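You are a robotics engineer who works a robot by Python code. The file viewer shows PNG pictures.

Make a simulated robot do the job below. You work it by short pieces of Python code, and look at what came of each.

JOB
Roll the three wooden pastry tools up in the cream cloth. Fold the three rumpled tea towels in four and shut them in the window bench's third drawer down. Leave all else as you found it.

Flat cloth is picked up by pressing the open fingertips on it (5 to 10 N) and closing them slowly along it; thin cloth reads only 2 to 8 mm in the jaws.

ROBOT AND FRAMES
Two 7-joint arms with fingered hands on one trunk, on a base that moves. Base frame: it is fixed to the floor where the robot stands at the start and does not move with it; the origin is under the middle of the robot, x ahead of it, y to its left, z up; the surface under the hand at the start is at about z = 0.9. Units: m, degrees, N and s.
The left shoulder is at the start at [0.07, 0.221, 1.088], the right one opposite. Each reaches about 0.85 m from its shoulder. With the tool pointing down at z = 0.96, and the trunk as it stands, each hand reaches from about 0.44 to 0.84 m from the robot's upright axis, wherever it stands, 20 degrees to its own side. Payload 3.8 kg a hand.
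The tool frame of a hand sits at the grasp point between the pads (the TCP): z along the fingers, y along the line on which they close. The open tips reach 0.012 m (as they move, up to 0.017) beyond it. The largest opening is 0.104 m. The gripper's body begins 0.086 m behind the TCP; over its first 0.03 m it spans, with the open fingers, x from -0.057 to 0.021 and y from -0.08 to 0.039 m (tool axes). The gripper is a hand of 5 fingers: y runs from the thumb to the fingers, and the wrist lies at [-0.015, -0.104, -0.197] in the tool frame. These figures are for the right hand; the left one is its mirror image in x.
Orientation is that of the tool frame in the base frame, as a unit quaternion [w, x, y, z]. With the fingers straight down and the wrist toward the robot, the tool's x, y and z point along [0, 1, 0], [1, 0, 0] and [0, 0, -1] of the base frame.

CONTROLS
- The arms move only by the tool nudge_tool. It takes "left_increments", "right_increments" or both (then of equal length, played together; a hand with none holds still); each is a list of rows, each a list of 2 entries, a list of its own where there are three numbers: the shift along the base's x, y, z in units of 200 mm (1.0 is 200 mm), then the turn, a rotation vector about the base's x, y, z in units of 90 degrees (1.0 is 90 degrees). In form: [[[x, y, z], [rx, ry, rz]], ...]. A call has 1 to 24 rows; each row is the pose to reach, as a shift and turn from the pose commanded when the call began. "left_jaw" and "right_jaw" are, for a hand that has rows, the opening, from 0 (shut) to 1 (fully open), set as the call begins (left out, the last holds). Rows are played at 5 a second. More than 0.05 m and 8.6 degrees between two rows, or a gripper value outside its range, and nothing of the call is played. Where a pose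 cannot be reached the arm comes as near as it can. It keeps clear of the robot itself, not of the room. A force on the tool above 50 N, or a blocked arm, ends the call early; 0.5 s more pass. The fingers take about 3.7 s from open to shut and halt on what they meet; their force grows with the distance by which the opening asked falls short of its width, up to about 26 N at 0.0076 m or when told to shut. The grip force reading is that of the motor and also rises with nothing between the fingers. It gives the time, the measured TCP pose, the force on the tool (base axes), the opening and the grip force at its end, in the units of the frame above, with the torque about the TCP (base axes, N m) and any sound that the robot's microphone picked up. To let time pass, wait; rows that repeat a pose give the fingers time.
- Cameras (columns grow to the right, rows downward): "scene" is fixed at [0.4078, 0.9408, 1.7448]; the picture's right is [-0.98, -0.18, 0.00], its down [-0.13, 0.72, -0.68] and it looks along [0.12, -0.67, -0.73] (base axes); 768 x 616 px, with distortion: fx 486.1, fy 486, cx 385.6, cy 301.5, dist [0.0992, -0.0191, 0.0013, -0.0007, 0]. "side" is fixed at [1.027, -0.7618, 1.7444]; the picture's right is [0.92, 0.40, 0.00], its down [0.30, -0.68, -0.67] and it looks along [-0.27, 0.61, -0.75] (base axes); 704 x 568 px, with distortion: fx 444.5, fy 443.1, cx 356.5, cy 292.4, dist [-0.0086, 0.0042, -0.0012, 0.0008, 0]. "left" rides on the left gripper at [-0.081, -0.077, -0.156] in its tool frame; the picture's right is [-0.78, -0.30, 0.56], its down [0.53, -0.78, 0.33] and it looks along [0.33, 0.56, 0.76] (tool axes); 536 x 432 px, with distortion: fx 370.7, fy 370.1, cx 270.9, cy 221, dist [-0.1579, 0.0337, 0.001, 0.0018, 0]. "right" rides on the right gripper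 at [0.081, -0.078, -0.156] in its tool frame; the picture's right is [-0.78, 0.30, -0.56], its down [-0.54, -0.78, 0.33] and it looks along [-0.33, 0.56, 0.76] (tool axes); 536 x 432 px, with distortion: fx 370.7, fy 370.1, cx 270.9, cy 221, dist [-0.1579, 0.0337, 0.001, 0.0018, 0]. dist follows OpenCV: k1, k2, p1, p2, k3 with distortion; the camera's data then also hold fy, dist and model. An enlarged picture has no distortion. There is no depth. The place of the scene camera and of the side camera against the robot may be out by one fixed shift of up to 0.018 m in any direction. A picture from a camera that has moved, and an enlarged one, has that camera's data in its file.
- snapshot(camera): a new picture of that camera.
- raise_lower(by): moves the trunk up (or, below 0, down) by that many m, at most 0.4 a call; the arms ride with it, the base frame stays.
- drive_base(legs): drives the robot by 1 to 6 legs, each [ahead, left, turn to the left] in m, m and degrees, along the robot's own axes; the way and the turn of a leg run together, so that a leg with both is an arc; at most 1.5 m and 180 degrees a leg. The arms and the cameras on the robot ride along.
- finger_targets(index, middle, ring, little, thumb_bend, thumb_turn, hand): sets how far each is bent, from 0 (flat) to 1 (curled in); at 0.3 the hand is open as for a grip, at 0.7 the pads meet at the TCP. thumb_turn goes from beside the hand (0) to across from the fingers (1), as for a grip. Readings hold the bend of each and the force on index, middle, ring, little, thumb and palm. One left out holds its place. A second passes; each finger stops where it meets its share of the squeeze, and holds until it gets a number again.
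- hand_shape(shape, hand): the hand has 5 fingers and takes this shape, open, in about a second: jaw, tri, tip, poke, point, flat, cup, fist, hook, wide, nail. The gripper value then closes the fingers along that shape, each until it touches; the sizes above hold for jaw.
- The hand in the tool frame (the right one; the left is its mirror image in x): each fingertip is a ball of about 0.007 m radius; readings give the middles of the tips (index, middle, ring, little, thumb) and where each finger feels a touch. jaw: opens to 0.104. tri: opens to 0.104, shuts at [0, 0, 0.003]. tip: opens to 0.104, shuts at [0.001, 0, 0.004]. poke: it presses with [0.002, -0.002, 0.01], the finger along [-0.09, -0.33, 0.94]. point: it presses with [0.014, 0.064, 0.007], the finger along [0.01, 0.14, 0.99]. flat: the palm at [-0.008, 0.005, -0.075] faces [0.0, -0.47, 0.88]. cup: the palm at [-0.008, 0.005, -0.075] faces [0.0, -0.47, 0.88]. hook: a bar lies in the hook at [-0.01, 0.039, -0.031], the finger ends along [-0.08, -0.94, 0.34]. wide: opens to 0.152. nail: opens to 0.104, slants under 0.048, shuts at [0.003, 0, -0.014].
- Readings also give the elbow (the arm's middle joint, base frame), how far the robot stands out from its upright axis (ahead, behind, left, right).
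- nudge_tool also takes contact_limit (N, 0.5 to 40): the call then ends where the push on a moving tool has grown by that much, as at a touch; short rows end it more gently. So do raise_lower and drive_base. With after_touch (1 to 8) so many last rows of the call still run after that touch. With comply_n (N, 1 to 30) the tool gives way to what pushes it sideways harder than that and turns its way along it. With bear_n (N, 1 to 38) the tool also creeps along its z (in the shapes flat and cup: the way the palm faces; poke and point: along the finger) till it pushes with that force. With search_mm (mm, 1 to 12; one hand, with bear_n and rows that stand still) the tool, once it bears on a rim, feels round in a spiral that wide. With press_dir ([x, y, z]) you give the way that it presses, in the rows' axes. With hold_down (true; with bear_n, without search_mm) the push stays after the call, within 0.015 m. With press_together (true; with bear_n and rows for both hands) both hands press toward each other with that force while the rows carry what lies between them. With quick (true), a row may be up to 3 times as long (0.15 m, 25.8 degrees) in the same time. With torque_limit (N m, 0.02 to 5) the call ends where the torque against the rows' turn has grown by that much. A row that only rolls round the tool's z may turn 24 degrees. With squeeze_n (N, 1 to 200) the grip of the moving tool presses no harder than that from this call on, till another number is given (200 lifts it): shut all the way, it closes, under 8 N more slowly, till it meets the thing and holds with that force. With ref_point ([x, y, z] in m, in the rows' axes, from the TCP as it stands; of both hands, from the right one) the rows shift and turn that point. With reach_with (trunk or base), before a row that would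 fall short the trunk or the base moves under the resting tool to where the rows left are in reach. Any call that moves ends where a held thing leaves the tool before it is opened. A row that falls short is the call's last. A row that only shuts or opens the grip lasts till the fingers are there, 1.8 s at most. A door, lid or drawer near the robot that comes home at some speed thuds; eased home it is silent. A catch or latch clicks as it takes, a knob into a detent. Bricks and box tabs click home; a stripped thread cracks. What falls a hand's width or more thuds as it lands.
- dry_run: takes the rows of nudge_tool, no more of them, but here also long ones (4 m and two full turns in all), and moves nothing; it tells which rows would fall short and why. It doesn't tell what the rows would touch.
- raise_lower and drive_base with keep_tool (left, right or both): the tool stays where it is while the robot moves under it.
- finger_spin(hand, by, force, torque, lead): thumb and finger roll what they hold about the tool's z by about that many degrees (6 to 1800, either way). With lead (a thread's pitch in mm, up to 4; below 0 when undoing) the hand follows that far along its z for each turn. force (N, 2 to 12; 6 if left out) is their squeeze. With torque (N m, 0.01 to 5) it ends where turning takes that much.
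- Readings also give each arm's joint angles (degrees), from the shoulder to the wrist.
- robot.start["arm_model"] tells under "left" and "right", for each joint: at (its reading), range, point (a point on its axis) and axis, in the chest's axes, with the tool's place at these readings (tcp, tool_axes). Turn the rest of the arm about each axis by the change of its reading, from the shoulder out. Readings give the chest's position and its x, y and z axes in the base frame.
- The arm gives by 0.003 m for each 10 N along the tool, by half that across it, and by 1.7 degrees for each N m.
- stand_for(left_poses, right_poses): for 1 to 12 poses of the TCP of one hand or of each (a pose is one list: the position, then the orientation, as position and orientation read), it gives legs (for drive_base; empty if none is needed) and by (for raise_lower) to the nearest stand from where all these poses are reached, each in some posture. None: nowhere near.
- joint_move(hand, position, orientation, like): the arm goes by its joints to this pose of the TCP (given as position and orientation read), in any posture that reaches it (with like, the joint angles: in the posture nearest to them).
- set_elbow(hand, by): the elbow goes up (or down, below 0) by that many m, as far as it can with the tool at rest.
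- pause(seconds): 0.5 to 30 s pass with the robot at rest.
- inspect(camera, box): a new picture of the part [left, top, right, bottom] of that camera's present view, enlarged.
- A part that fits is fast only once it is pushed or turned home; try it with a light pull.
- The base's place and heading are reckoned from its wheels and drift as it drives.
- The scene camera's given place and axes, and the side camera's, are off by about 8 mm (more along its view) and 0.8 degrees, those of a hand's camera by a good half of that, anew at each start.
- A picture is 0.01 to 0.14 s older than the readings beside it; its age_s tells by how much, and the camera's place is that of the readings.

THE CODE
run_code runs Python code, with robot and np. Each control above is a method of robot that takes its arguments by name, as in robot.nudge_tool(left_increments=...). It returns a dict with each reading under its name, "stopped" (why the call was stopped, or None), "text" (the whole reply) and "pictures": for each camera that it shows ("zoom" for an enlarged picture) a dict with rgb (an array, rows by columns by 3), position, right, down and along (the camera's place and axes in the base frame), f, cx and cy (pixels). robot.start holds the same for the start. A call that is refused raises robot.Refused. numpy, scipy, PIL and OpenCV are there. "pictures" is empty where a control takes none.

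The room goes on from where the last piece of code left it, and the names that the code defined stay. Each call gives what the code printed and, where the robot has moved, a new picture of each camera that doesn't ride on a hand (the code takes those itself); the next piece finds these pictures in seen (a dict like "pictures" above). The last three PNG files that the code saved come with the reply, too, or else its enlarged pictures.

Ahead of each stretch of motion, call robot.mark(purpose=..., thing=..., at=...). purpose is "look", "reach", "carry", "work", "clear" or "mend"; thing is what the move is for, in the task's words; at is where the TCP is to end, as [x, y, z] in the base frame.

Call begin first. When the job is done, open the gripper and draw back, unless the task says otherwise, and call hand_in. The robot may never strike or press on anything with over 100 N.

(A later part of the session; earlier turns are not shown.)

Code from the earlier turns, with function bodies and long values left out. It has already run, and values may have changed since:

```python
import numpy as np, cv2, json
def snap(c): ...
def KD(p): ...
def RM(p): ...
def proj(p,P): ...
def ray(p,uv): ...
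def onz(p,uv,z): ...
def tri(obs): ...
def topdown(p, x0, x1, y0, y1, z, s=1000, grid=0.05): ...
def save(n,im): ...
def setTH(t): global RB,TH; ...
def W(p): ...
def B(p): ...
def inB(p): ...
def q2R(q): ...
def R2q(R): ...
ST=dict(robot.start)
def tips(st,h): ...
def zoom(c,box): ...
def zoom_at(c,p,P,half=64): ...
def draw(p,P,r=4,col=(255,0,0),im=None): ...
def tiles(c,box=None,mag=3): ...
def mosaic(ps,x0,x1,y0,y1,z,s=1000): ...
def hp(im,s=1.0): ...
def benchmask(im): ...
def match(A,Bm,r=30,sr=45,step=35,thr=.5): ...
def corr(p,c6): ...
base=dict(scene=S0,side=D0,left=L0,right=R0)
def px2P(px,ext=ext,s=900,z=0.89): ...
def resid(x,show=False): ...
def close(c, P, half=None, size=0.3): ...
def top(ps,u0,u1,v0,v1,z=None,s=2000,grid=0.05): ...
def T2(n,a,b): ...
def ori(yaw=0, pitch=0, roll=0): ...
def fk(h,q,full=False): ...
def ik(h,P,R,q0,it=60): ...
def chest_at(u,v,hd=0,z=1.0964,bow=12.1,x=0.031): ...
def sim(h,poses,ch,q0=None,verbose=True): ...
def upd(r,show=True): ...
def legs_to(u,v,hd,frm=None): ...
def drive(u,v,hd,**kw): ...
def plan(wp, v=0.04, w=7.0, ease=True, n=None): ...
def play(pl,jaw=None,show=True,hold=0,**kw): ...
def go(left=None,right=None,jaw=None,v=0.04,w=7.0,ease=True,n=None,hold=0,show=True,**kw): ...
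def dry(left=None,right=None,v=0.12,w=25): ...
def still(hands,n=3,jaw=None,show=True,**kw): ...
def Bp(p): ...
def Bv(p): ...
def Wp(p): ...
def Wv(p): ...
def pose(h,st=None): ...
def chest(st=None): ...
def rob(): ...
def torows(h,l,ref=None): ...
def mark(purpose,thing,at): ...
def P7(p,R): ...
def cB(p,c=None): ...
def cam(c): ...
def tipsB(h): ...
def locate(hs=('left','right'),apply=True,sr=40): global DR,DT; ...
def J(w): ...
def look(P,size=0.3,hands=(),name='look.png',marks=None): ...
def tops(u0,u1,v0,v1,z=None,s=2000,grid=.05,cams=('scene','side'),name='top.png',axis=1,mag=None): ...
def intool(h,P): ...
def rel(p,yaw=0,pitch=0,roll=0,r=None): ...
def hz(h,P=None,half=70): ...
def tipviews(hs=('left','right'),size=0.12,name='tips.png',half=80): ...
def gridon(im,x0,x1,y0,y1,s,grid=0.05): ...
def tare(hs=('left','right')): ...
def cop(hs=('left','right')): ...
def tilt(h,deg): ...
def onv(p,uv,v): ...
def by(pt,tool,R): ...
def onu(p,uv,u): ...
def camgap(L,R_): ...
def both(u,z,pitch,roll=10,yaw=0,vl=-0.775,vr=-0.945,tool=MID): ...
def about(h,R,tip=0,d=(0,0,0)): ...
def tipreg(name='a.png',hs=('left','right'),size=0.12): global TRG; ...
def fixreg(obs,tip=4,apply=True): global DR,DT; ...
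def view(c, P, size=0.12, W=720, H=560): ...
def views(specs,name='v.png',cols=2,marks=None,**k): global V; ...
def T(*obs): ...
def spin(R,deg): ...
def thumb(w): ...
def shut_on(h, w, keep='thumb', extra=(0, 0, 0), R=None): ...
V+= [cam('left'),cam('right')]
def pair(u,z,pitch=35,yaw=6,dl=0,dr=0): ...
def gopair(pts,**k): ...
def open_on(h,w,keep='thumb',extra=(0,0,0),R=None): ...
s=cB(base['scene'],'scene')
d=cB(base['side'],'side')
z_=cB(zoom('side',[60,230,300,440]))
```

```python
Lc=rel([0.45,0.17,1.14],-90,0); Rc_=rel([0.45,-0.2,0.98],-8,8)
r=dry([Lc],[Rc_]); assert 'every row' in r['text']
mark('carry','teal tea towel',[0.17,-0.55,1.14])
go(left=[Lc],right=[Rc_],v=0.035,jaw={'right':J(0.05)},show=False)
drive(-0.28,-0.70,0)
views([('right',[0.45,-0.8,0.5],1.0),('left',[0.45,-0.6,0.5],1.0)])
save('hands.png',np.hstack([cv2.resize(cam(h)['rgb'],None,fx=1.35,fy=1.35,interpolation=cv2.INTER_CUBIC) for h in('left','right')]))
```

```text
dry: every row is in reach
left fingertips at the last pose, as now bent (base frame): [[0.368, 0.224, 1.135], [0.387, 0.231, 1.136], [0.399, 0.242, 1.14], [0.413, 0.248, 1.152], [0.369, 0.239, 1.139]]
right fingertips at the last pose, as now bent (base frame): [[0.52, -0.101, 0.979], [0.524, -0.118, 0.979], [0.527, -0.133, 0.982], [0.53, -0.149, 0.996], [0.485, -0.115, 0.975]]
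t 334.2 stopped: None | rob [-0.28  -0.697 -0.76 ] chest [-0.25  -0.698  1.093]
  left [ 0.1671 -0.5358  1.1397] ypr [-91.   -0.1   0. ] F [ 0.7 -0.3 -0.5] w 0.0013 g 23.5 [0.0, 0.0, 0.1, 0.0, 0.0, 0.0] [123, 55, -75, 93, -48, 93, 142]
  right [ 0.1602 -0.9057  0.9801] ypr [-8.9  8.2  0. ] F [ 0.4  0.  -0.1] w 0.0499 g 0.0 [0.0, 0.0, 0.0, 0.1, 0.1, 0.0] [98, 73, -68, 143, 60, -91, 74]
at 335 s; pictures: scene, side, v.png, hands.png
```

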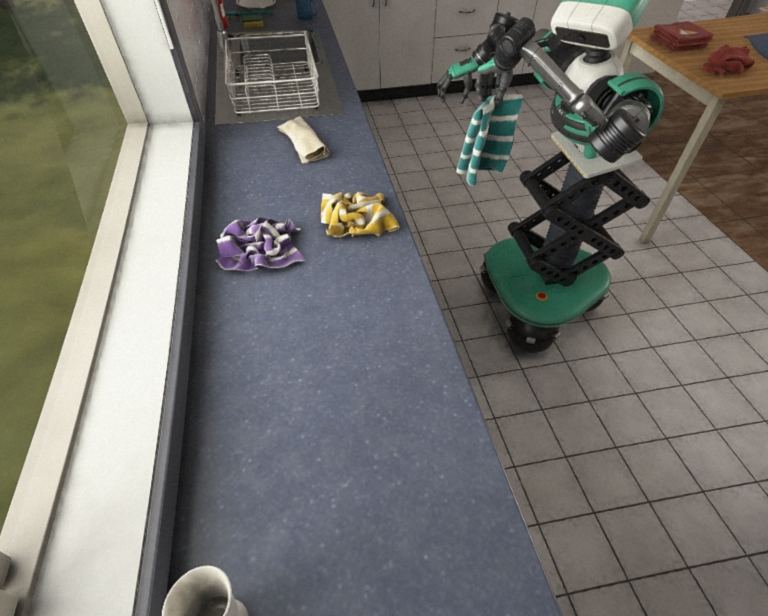

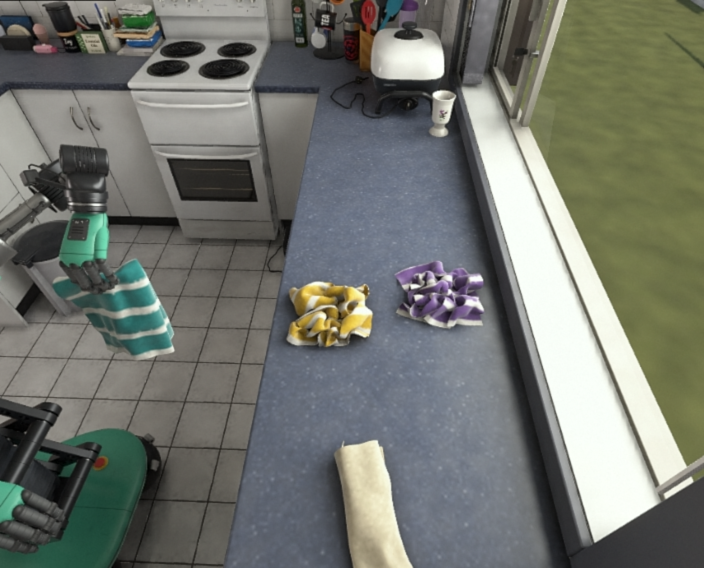

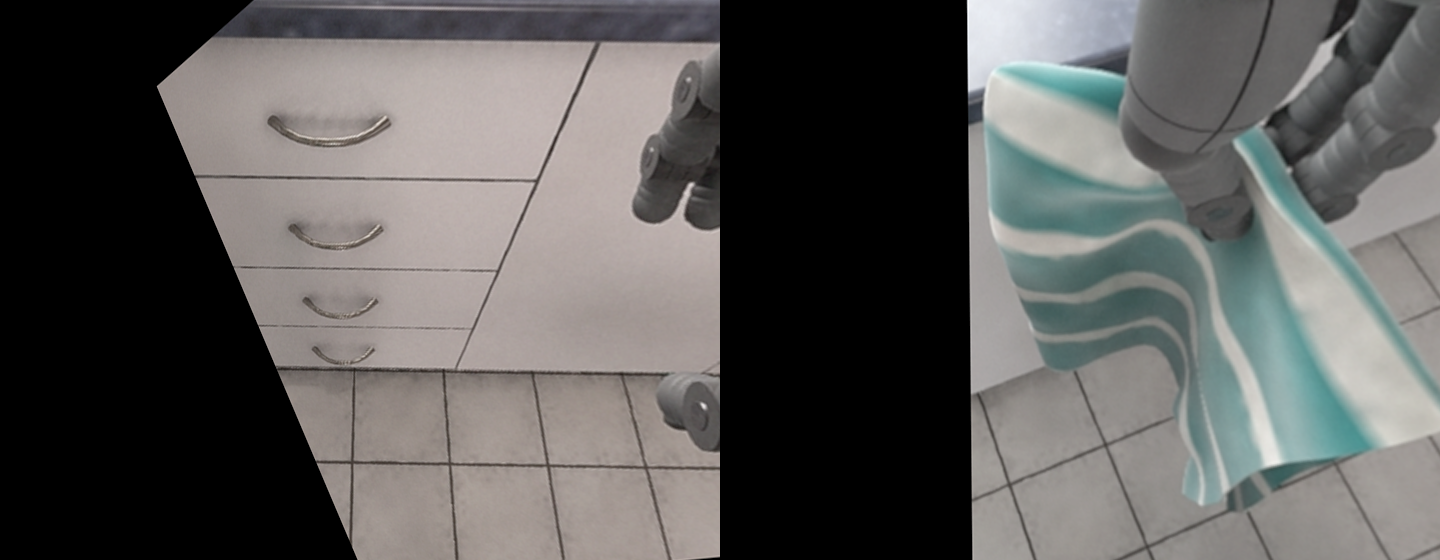

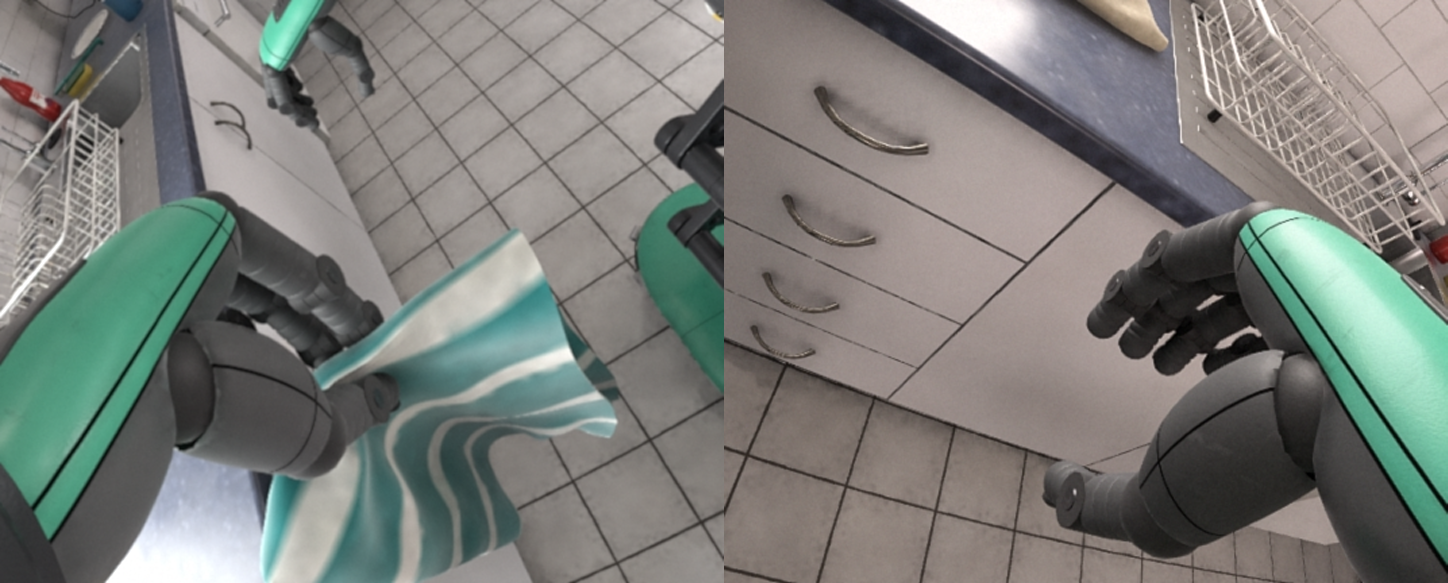

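```python
v0=V[0]
for uf in(0.465,0.475):
    print(uf,'corners',onu(v0,[(599,43),(537,181),(497,271),(472,328),(457,368)],uf).round(3).tolist())
    print(' handle3 feet',onu(v0,[(306,300),(375,301)],uf).round(3).tolist(),'handle1',onu(v0,[(272,120),(387,120)],uf).round(3).tolist())
print('bench edge lower',onu(v0,[(400,40)],0.447))
DV=[view('right',[0.47,-0.78,0.39],0.35),view('right',[0.47,-0.9,0.75],0.45)]
save('v.png',np.hstack([d['rgb'] for d in DV]))
```

```text
0.465 corners [[0.465, -0.994, 0.855], [0.465, -0.992, 0.691], [0.465, -0.991, 0.507], [0.465, -0.99, 0.325], [0.465, -0.993, 0.143]]
 handle3 feet [[0.465, -0.716, 0.411], [0.465, -0.824, 0.412]] handle1 [[0.465, -0.716, 0.769], [0.465, -0.826, 0.772]]
0.475 corners [[0.475, -0.999, 0.849], [0.475, -0.997, 0.68], [0.475, -0.995, 0.491], [0.475, -0.994, 0.305], [0.475, -0.998, 0.118]]
 handle3 feet [[0.475, -0.714, 0.392], [0.475, -0.824, 0.394]] handle1 [[0.475, -0.713, 0.76], [0.475, -0.827, 0.763]]
bench edge lower [[ 0.447      -0.83197445  0.86746061]]
at 337 s; pictures: v.png
```

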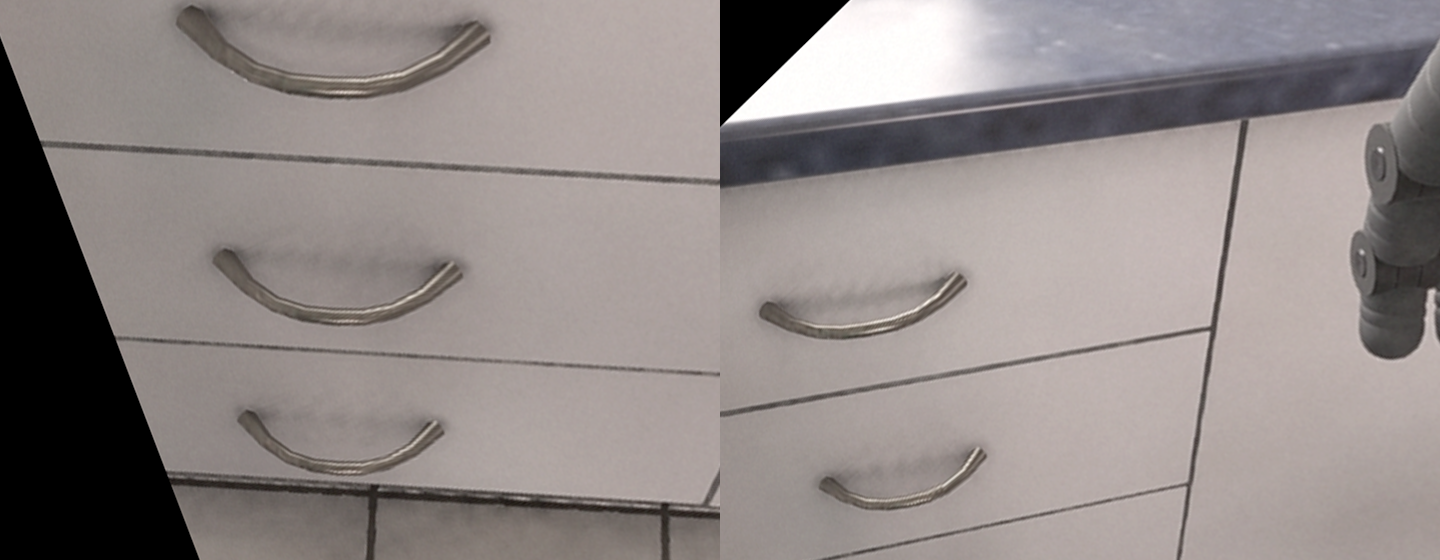

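```python
print(ST['trunk travel left (down, up)'])
mark('reach',"third drawer's handle",[0.43,-0.77,0.41])
upd(robot.raise_lower(by=float(ST['trunk travel left (down, up)'][0])+0.002))
print(chest())
for yaw,pitch in((0,40),(10,30),(15,20)):
    W_=[([0.33,-0.78,0.5],ori(yaw,pitch)),([0.43,-0.77,0.41],ori(yaw,pitch)),([0.2,-0.77,0.41],ori(yaw,pitch)),([0.12,-0.77,0.41],ori(yaw,pitch))]
    sim('right',W_,chest())
r=dry(right=W_)
```

```text
[-0.169, 0.287]
t 339.8 stopped: None | rob [-0.28  -0.697 -0.76 ] chest [-0.167 -0.699  0.893]
  left [ 0.1643 -0.5369  0.9752] ypr [-91.   -0.1   0. ] F [ 0.5 -0.2 -0.4] w 0.0013 g 24.2 [0.1, 0.1, 0.0, 0.1, 0.1, 0.0] [130, 54, -46, 103, -50, 104, 160]
  right [ 0.1892 -0.9067  0.6707] ypr [-8.6 -8.4 -2.3] F [-0.5 -0.2 -0.2] w 0.0499 g 0.0 [0.0, 0.0, 0.1, 0.0, 0.0, 0.1] [82, 70, -49, 144, 58, -97, 71]
(array([-0.16688929, -0.69942072,  0.8928    ]), array([[ 0.86183751,  0.01248773,  0.50699527],
       [-0.01072732,  0.99991177, -0.00634151],
       [-0.5071    ,  0.        ,  0.8619    ]]))
right [ 0.33 -0.78  0.5 ] [ 65.  40. -82. 109. -40. -69.  98.] err 0.000 worst 0.005 elbow [ 0.   -1.09  0.68]
right [ 0.43 -0.77  0.41] [ 69.  22. -82.  71. -46. -53. 113.] err 0.000 worst 0.000 elbow [ 0.04 -1.01  0.66]
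right [ 0.2  -0.77  0.41] [ 51.  38. -92. 106. -60. -79. 110.] err 0.000 worst 0.000 elbow [-0.05 -1.08  0.64]
right [ 0.12 -0.77  0.41] [ 44.  39. -97. 110. -68. -87. 110.] err 0.000 worst 0.000 elbow [-0.08 -1.08  0.63]
right [ 0.33 -0.78  0.5 ] [ 65.  46. -75. 113. -23. -55.  85.] err 0.000 worst 0.001 elbow [-0.   -1.11  0.69]
right [ 0.43 -0.77  0.41] [ 68.  27. -75.  76. -32. -37.  94.] err 0.000 worst 0.000 elbow [ 0.04 -1.03  0.66]
right [ 0.2  -0.77  0.41] [ 46.  45. -81. 114. -50. -61.  98.] err 0.000 worst 0.000 elbow [-0.07 -1.11  0.66]
right [ 0.12 -0.77  0.41] [ 39.  48. -86. 119. -60. -68. 101.] err 0.000 worst 0.000 elbow [-0.11 -1.12  0.66]
right [ 0.33 -0.78  0.5 ] [ 68.  46. -71. 114.  -2. -52.  69.] err 0.000 worst 0.000 elbow [ 0.   -1.11  0.7 ]
right [ 0.43 -0.77  0.41] [ 72.  28. -73.  77.  -5. -33.  69.] err 0.000 worst 0.000 elbow [ 0.05 -1.04  0.67]
right [ 0.2  -0.77  0.41] [ 45.  47. -74. 118. -32. -54.  83.] err 0.000 worst 0.000 elbow [-0.07 -1.12  0.66]
right [ 0.12 -0.77  0.41] [ 37.  51. -78. 125. -44. -60.  88.] err 0.000 worst 0.000 elbow [-0.11 -1.13  0.67]
dry: every row is in reach
right fingertips at the last pose, as now bent (base frame): [[0.42, -0.65, 0.415], [0.43, -0.663, 0.415], [0.439, -0.677, 0.418], [0.447, -0.69, 0.431], [0.374, -0.691, 0.395]]
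at 340 s; pictures: scene, side
```

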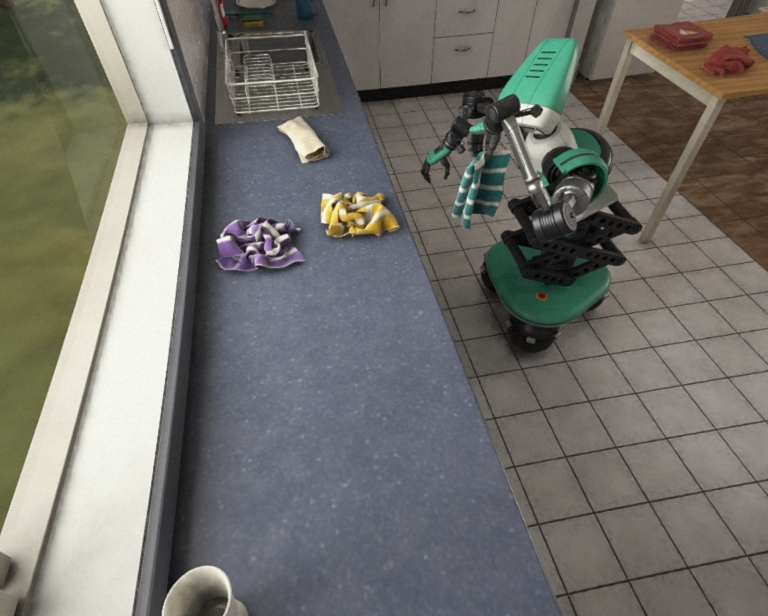

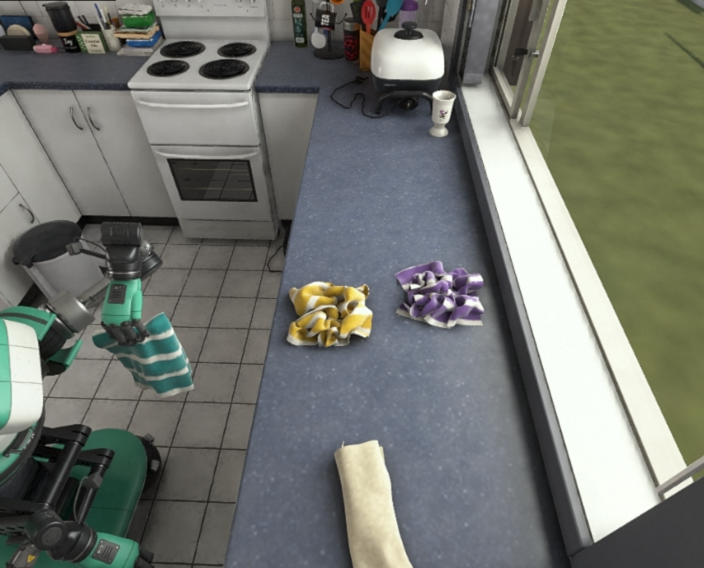

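```python
go(right=[([0.27,-0.85,0.57],ori(0,10)),([0.365,-0.775,0.465],ori(8,25))],jaw={'right':J(0.04)})
views([('right',[0.45,-0.77,0.41],0.2),('right',[0.45,-0.7,0.42],0.5)])
```

```text
t 343.7 stopped: None | rob [-0.28  -0.697 -0.76 ] chest [-0.165 -0.699  0.892]
  left [ 0.1665 -0.5369  0.9731] ypr [-91.   -0.1  -0.3] F [ 0.6 -0.3 -0.7] w 0.0013 g 23.7 [0.1, 0.1, 0.0, 0.0, 0.0, 0.1] [130, 54, -46, 103, -50, 104, 160]
  right [ 0.3662 -0.7753  0.4629] ypr [ 7.8 24.6 -0.1] F [1.3 0.3 0.1] w 0.0403 g 0.0 [0.1, 0.1, 0.0, 0.0, 0.0, 0.1] [66, 38, -73, 102, -16, -52, 80]
at 344 s; pictures: scene, side, v.png
```

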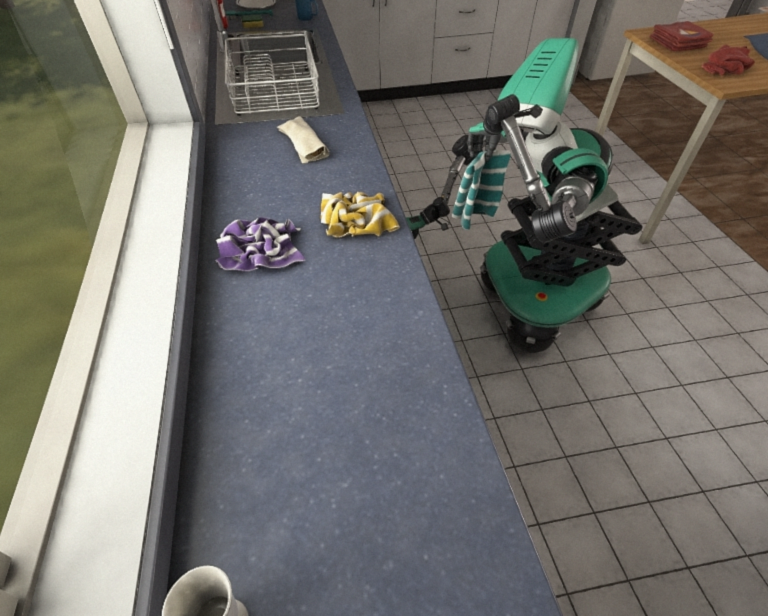

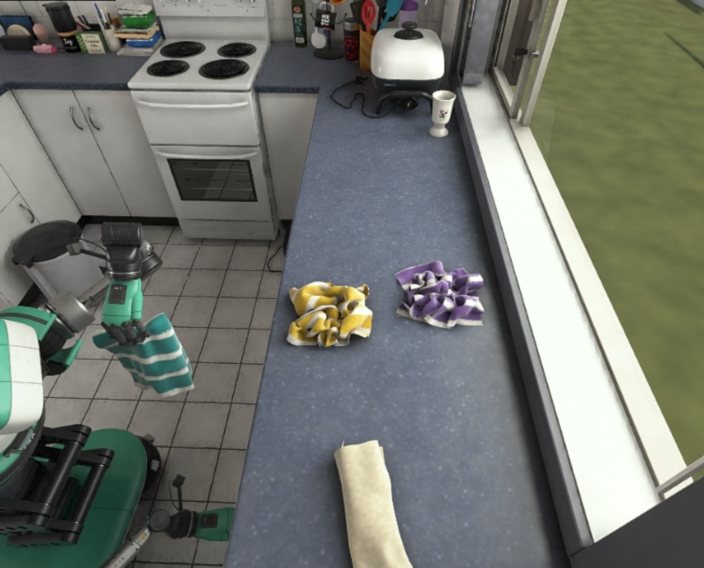

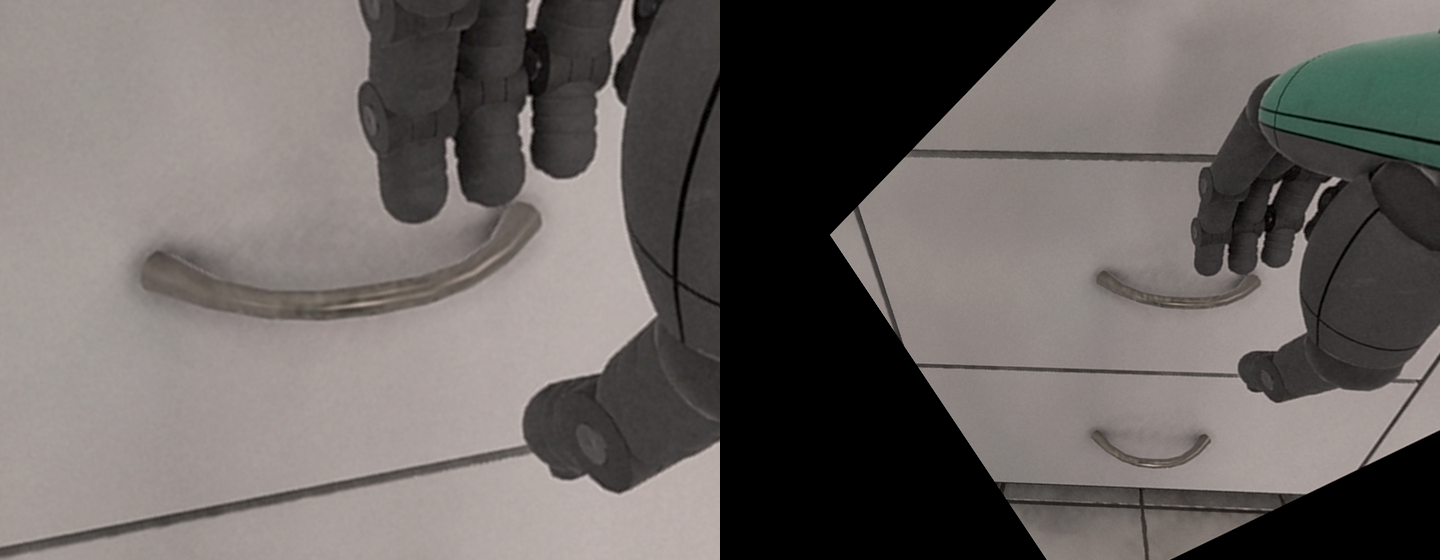

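```python
fl=tri([(V[0],(155,270)),(DV[0],(224,257))]); fr=tri([(V[0],(524,214)),(DV[0],(452,269))]); print(fl,fr)
zh=(fl[0][2]+fr[0][2])/2
print(onz(V[0],[(200,290),(260,303),(320,305),(380,297),(440,284),(490,256)],zh).round(4))
print(onz(DV[0],[(260,296),(340,315),(410,300)],zh).round(4))
print('front corner',tri([(V[1],(1419-720,381)),(v0,(472,328))]))
uf=(fl[0][0]+fr[0][0])/2
print(onu(V[1],[(857-720,207),(903-720,345),(1000-720,155),(1000-720,368)],uf).round(3))
```

```text
(array([ 0.46512111, -0.71553943,  0.41299466]), array([0.0002, 0.0002])) (array([ 0.46544998, -0.82431543,  0.41457979]), array([0.0007, 0.0007]))
[[ 0.4511 -0.726   0.4138]
 [ 0.441  -0.7404  0.4138]
 [ 0.436  -0.7554  0.4138]
 [ 0.4355 -0.7716  0.4138]
 [ 0.4371 -0.7889  0.4138]
 [ 0.4467 -0.8069  0.4138]]
[[ 0.4452 -0.735   0.4138]
 [ 0.438  -0.7731  0.4138]
 [ 0.4484 -0.8051  0.4138]]
front corner (array([ 0.47166784, -0.99329602,  0.31028638]), array([0.0008, 0.0008]))
[[ 0.465 -0.548  0.465]
 [ 0.465 -0.547  0.339]
 [ 0.465 -0.65   0.501]
 [ 0.465 -0.629  0.315]]
at 344 s; pictures: none, as the robot has not moved
```

```python
RH=ori(3,30); FT_=np.array([-0.011,0.0195,0.004])
go(right=[by([0.43,-0.771,0.45],FT_,RH),by([0.452,-0.771,0.432],FT_,RH)],jaw={'right':J(0.025)},v=0.025,show=False)
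tare(['right'])
go(right=[by([0.4525,-0.771,0.404],FT_,RH)],n=4,ease=False,contact_limit=5)
print(tipsB('right').round(3))
go(right=[shut_on('right',0.025,'fingers',extra=(-0.001,0,0))],n=4,hold=1,ease=False,jaw={'right':0},squeeze_n=12)
print(tipsB('right').round(3))
views([('right',[0.45,-0.77,0.41],0.16),('right',[0.45,-0.7,0.42],0.5)])
```

```text
t 346.9 stopped: None | rob [-0.28  -0.697 -0.76 ] chest [-0.166 -0.699  0.893]
  left [ 0.1663 -0.5368  0.973 ] ypr [-91.   -0.   -0.2] F [ 0.5 -0.3 -0.5] w 0.0013 g 24.4 [0.0, 0.0, 0.1, 0.0, 0.0, 0.1] [129, 54, -46, 103, -50, 104, 160]
  right [ 0.4331 -0.7621  0.3976] ypr [ 3.  30.4  0. ] F [0.7 0.6 2.4] w 0.0244 g 0.1 [0.0, 0.5, 0.0, 1.8, 0.0, 0.0] [65, 21, -72, 72, -35, -43, 95]
[[ 0.452 -0.755  0.405]
 [ 0.452 -0.772  0.404]
 [ 0.454 -0.788  0.407]
 [ 0.449 -0.804  0.419]
 [ 0.417 -0.763  0.384]]
t 348.4 stopped: None | rob [-0.28  -0.697 -0.76 ] chest [-0.165 -0.699  0.892]
  left [ 0.1667 -0.5368  0.9728] ypr [-91.   -0.1  -0.3] F [ 0.7 -0.5 -0.4] w 0.0013 g 23.8 [0.0, 0.1, 0.1, 0.0, 0.1, 0.1] [129, 54, -46, 103, -50, 104, 160]
  right [ 0.444  -0.7613  0.4032] ypr [ 3.1 30.2  0. ] F [1.  1.  0.5] w 0.0 g 11.7 [0.1, 0.1, 1.0, 0.0, 2.0, 0.0] [66, 21, -71, 70, -34, -42, 94]
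[[ 0.451 -0.755  0.402]
 [ 0.449 -0.772  0.402]
 [ 0.447 -0.788  0.403]
 [ 0.46  -0.804  0.425]
 [ 0.44  -0.762  0.397]]
at 348 s; pictures: scene, side, v.png
```

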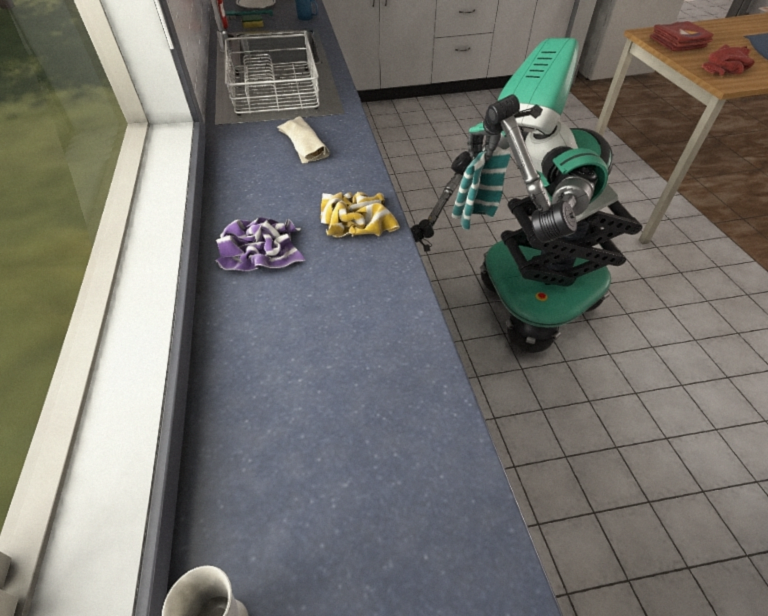

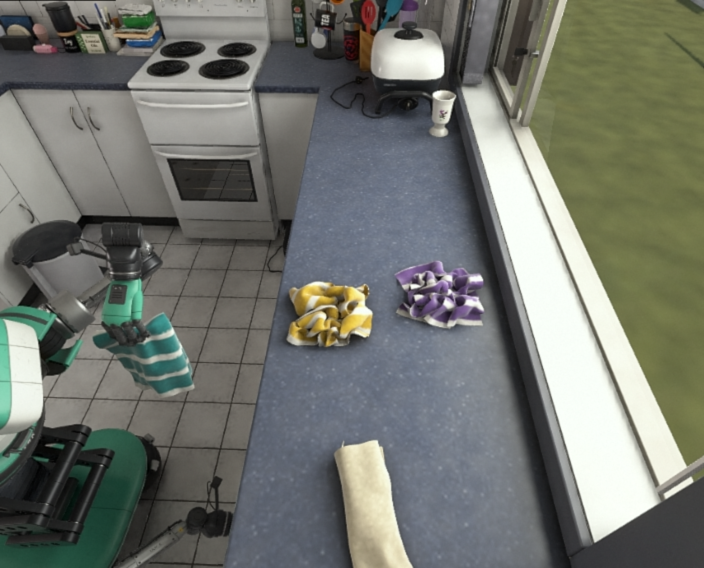

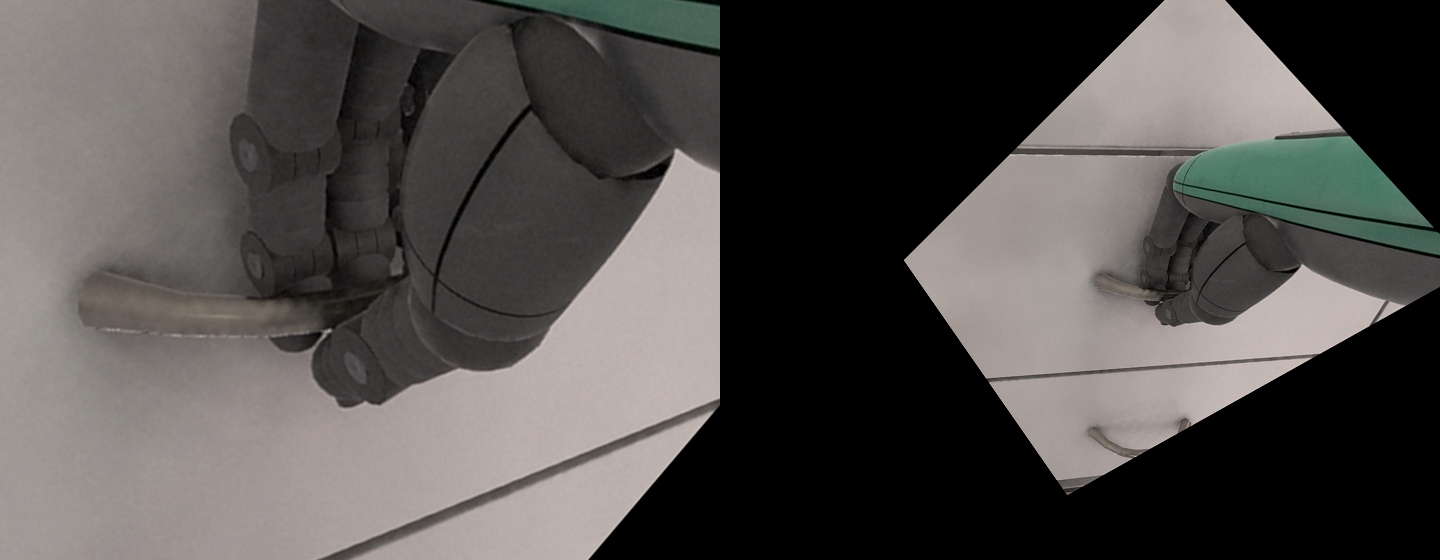

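```python
p0=pose('right')[0]
r=dry(right=[(p0+[-0.2,0,0],None),(p0+[-0.33,0,0],ori(8,24))])
mark('work','third drawer',p0+[-0.27,0,0])
r=go(right=[(p0+[-0.02,0,0],None)],n=3,ease=False,contact_limit=25)
if not r['stopped']:
    go(right=[(p0+[-0.15,0,0],None),(p0+[-0.27,0,0],ori(6,26))],v=0.025)
save('hands.png',np.hstack([cv2.resize(cam(h)['rgb'],None,fx=1.35,fy=1.35,interpolation=cv2.INTER_CUBIC) for h in('left','right')]))
views([('scene',[0.3,-0.77,0.4],0.7),('side',[0.3,-0.77,0.4],0.7)])
```

```text
dry: right hand would fall short: row 3 (row 3: the arm would meet the robot's body; short by 0.008 m and 1.0 degrees; the last pose is in reach with the trunk moved by 0.05 m; with reach_with the robot looks for a place from which the rows are in reach)
right fingertips at the last pose, as now bent (base frame): [[0.392, -0.658, 0.402], [0.398, -0.674, 0.401], [0.404, -0.689, 0.403], [0.423, -0.697, 0.423], [0.384, -0.669, 0.398]]
t 349.7 stopped: None | rob [-0.28  -0.697 -0.76 ] chest [-0.165 -0.699  0.892]
  left [ 0.1671 -0.5369  0.9726] ypr [-91.   -0.1  -0.3] F [ 0.7 -0.4 -0.3] w 0.0013 g 23.8 [0.1, 0.1, 0.0, 0.1, 0.1, 0.0] [130, 54, -46, 103, -50, 104, 160]
  right [ 0.4253 -0.7619  0.4021] ypr [ 3.1 30.2  0. ] F [3.6 0.3 0.5] w 0.0 g 11.6 [0.1, 0.0, 2.9, 0.0, 10.0, 0.1] [65, 23, -72, 75, -34, -45, 94]
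t 352.7 stopped: None | rob [-0.28  -0.697 -0.76 ] chest [-0.165 -0.7    0.893]
  left [ 0.1674 -0.5373  0.9725] ypr [-90.9   0.    0.1] F [ 0.5 -0.2 -0.5] w 0.0013 g 23.4 [0.0, 0.1, 0.0, 0.0, 0.0, 0.0] [129, 54, -46, 103, -50, 103, 160]
  right [ 0.1744 -0.7631  0.4025] ypr [ 5.5 26.  -0. ] F [ 4.4 -4.9 -0.4] w 0.0 g 12.0 [7.8, 0.1, 1.9, 0.1, 11.1, 0.0] [44, 42, -82, 115, -47, -68, 96]
at 353 s; pictures: scene, side, hands.png, v.png
```

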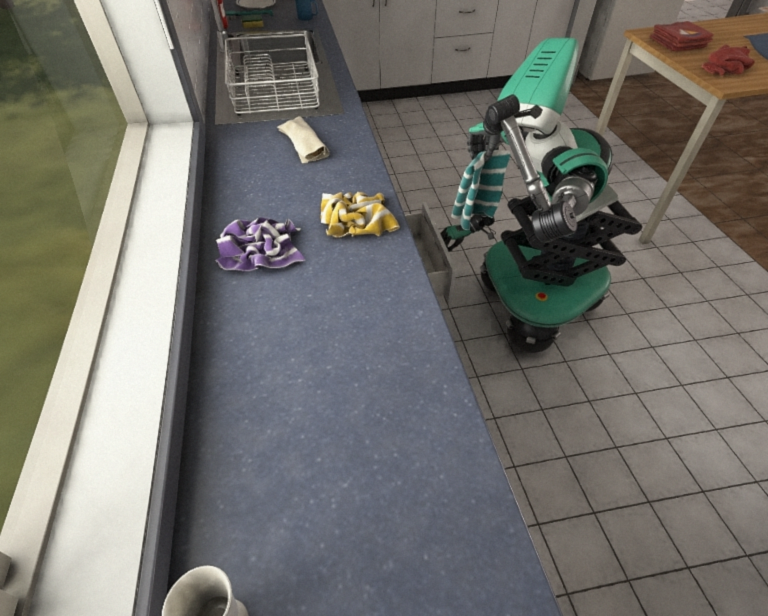

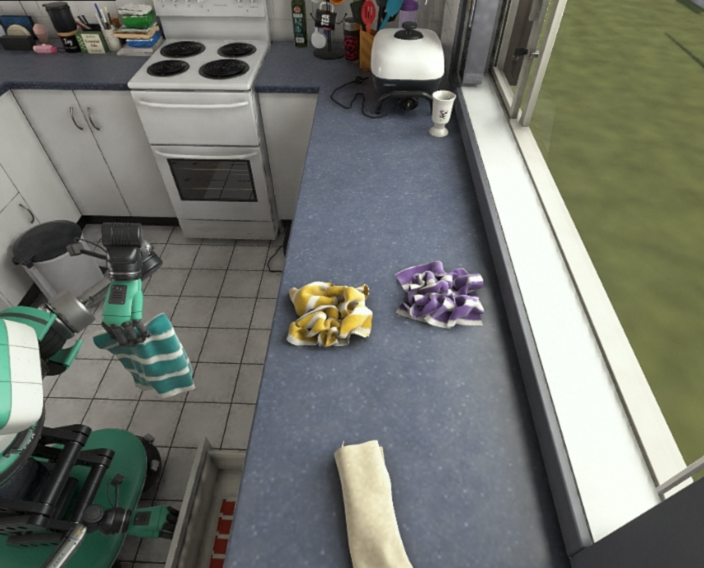

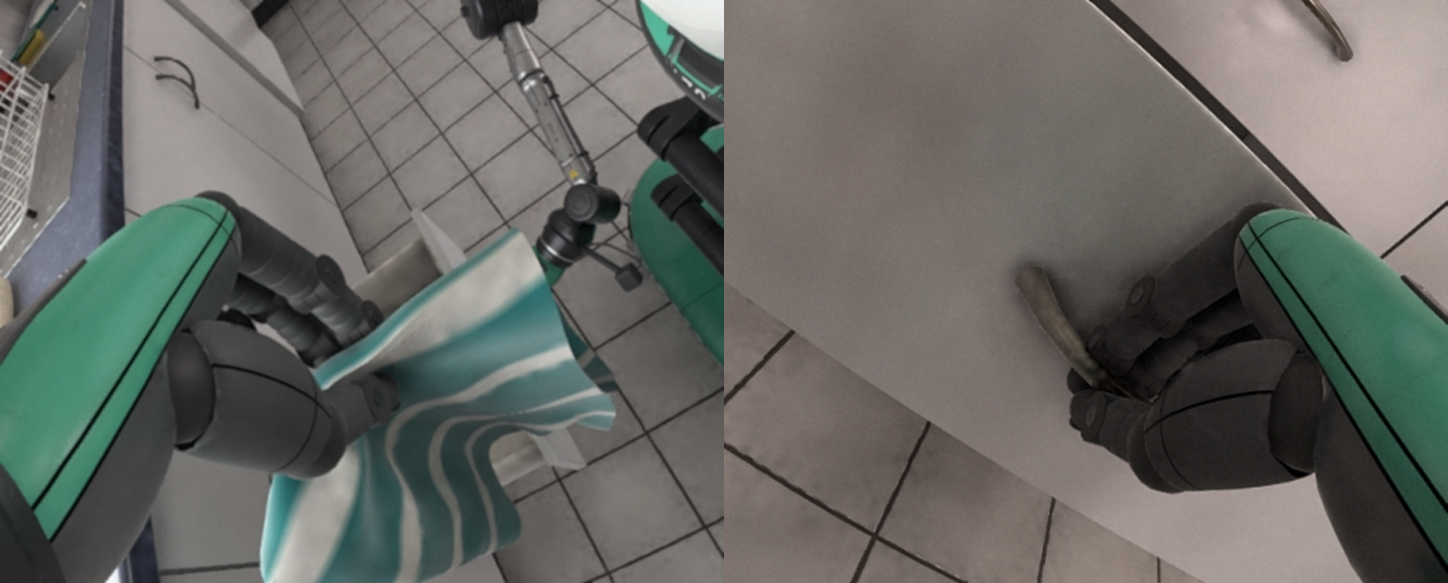

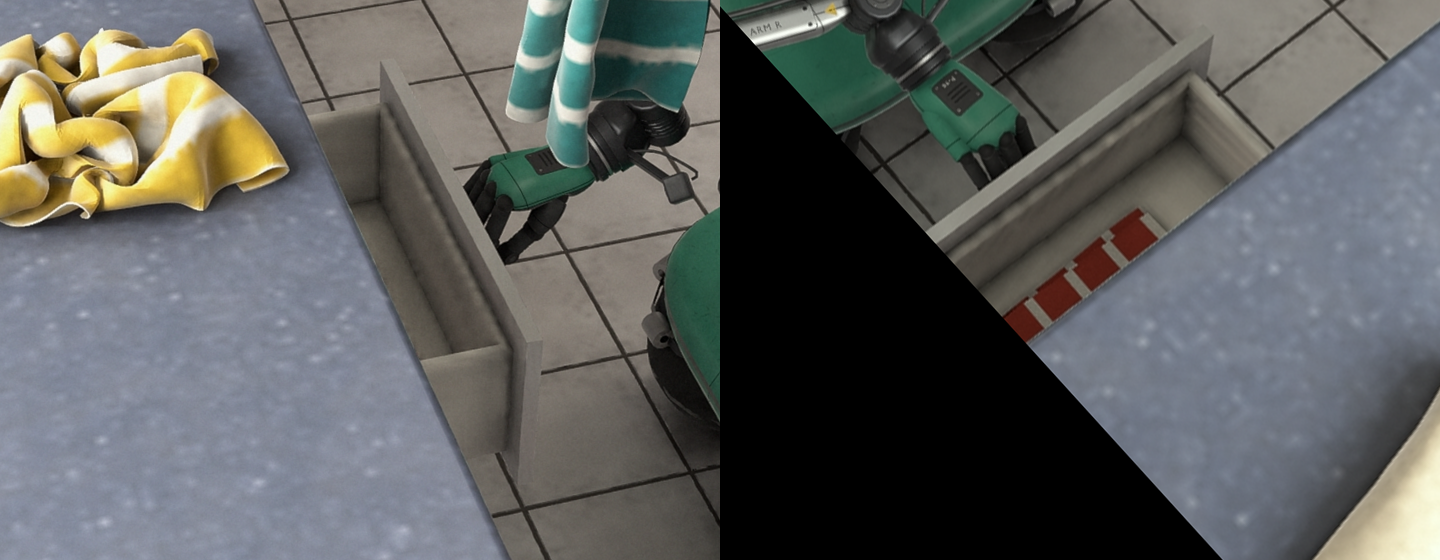

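```python
T((0,541,341),(1,1213,35));T((0,506,345),(1,1190,76))
print('floor corner right',onu(V[0],(380,200),0.226).round(3),onu(V[0],(383,105),0.226).round(3))
print('floor corner left',onu(V[1],(1183-720,133),0.226).round(3),onu(V[1],(1190-720,76),0.226).round(3))
for z in(0.34,0.35): print(onz(V[1],[(1183-720,133),(1141-720,209),(1003-720,320),(1165-720,232)],z).round(3))
```

```text
[ 0.2097 -0.5356  0.501 ] [0.0059 0.0059]
[ 0.2238 -0.5705  0.4715] [0.0011 0.0011]
floor corner right [[ 0.226 -0.95   0.344]] [[ 0.226 -0.942  0.474]]
floor corner left [[ 0.226 -0.569  0.343]] [[ 0.226 -0.572  0.474]]
[[ 0.225 -0.568  0.34 ]
 [ 0.263 -0.658  0.34 ]
 [ 0.267 -0.843  0.34 ]
 [ 0.298 -0.656  0.34 ]]
[[ 0.228 -0.572  0.35 ]
 [ 0.266 -0.661  0.35 ]
 [ 0.27  -0.845  0.35 ]
 [ 0.301 -0.659  0.35 ]]
at 353 s; pictures: none, as the robot has not moved
```

```python
def chest_low(u,v,hd=0): return chest_at(u,v,hd,0.893,30.5,0.114)
for ru,rv in((-0.28,-0.7),(-0.28,-0.88)):
    print(ru,rv)
    sim('left',[([0.2,rv+0.16,0.85],ori(-90,0)),([0.27,-0.65,0.62],ori(-90,-15)),([0.27,-0.75,0.47],ori(-90,-25)),([0.27,-0.86,0.38],ori(-90,-35))],chest_low(ru,rv))
print('yaw0')
sim('left',[([0.2,-0.54,0.85],ori(-90,0)),([0.25,-0.6,0.65],ori(-90,20)),([0.25,-0.65,0.62],ori(-45,25)),([0.2,-0.67,0.6],ori(0,0)),([0.36,-0.67,0.38],ori(0,-30))],chest_low(-0.28,-0.7))
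```

```text
-0.28 -0.7
left [ 0.2  -0.54  0.85] [128.  66. -68. 114. -53.  85. 145.] err 0.000 worst 0.000 elbow [ 0.01 -0.22  0.9 ]
left [ 0.27 -0.65  0.62] [119.  39. -93. 102. -82.  66. 151.] err 0.000 worst 0.000 elbow [ 0.11 -0.32  0.86]
left [ 0.27 -0.75  0.47] [ 108.   10. -104.   77.  -94.   60.  158.] err 0.000 worst 0.000 elbow [ 0.15 -0.46  0.8 ]
left [ 0.27 -0.86  0.38] [  85.  -22.  -84.   31. -124.   67.  147.] err 0.025 worst 0.025 elbow [ 0.08 -0.62  0.72]
-0.28 -0.88
left [ 0.2  -0.72  0.85] [128.  66. -68. 114. -53.  85. 145.] err 0.000 worst 0.000 elbow [ 0.01 -0.4   0.9 ]
left [ 0.27 -0.65  0.62] [112.  65. -86. 106. -77.  74. 128.] err 0.000 worst 0.000 elbow [ 0.02 -0.41  0.85]
left [ 0.27 -0.75  0.47] [102.  41. -97.  96. -99.  63. 145.] err 0.000 worst 0.000 elbow [ 0.1  -0.49  0.8 ]
left [ 0.27 -0.86  0.38] [  92.   11.  -97.   68. -112.   67.  153.] err 0.000 worst 0.000 elbow [ 0.12 -0.63  0.73]
yaw0
left [ 0.2  -0.54  0.85] [128.  66. -68. 114. -53.  85. 145.] err 0.000 worst 0.000 elbow [ 0.01 -0.22  0.9 ]
left [ 0.25 -0.6   0.65] [101.  65. -79. 110. -50.  51. 114.] err 0.000 worst 0.000 elbow [ 0.01 -0.23  0.83]
left [ 0.25 -0.65  0.62] [  27.   22.  -14.  135. -141.   63.  166.] err 0.000 worst 0.000 elbow [-0.12 -0.38  0.6 ]
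left [ 0.2  -0.67  0.6 ] [  13.   -8.   -4.  142. -163.   85.  171.] err 0.128 worst 0.128 elbow [-0.19 -0.52  0.59]
left [ 0.36 -0.67  0.38] [  90.  -10.   -7.    3. -163.   57.  171.] err 0.088 worst 0.127 elbow [ 0.13 -0.53  0.75]
at 353 s; pictures: none, as the robot has not moved
```

```python
p0=pose('right')[0]
r=dry(right=[(p0+[-0.045,-0.003,0],ori(10,24))])
go(right=[(p0+[-0.045,-0.003,0],ori(9,24))],v=0.015)
mark('clear','third drawer',[0.14,-0.97,0.66])
go(right=[open_on('right',0.022,'fingers',extra=(0.001,0,0.002))],jaw={'right':J(0.022)},n=4,ease=False,show=False)
p0=pose('right')[0]
go(right=[(p0+[0,0,0.04],None),(p0+[-0.012,-0.03,0.12],ori(12,16)),([0.14,-0.97,0.66],ori(22,0))],v=0.035)
views([('right',[0.27,-0.76,0.36],0.7),('side',[0.25,-0.77,0.4],0.7)])
```

```text
dry: every row is in reach
right fingertips at the last pose, as now bent (base frame): [[0.404, -0.655, 0.403], [0.409, -0.673, 0.402], [0.417, -0.687, 0.405], [0.433, -0.694, 0.422], [0.399, -0.665, 0.401]]
t 355.0 stopped: None | rob [-0.28  -0.697 -0.76 ] chest [-0.165 -0.7    0.893]
  left [ 0.1675 -0.5372  0.9725] ypr [-90.9   0.    0.1] F [ 0.6 -0.6 -0.4] w 0.0013 g 24.0 [0.0, 0.0, 0.1, 0.0, 0.0, 0.1] [129, 54, -46, 103, -50, 103, 160]
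  right [ 0.1295 -0.7651  0.4027] ypr [ 9.2 24.1 -0.2] F [ 3.8 -1.8 -1.3] w 0.0 g 12.0 [10.4, 1.9, 0.7, 0.0, 10.5, 0.1] [40, 46, -84, 120, -50, -67, 95]
t 357.8 stopped: None | rob [-0.28  -0.697 -0.76 ] chest [-0.166 -0.7    0.893]
  left [ 0.1671 -0.537   0.9723] ypr [-90.9   0.    0.1] F [ 0.5 -0.4 -0.4] w 0.0013 g 23.5 [0.1, 0.1, 0.0, 0.0, 0.0, 0.0] [129, 54, -46, 103, -50, 103, 160]
  right [ 0.1114 -0.7835  0.5019] ypr [11.3 18.3  0.2] F [0.7 0.7 0.1] w 0.0231 g 0.0 [0.0, 0.0, 0.0, 0.0, 0.1, 0.0] [44, 58, -81, 144, -34, -74, 82]
at 358 s; pictures: scene, side, v.png
```

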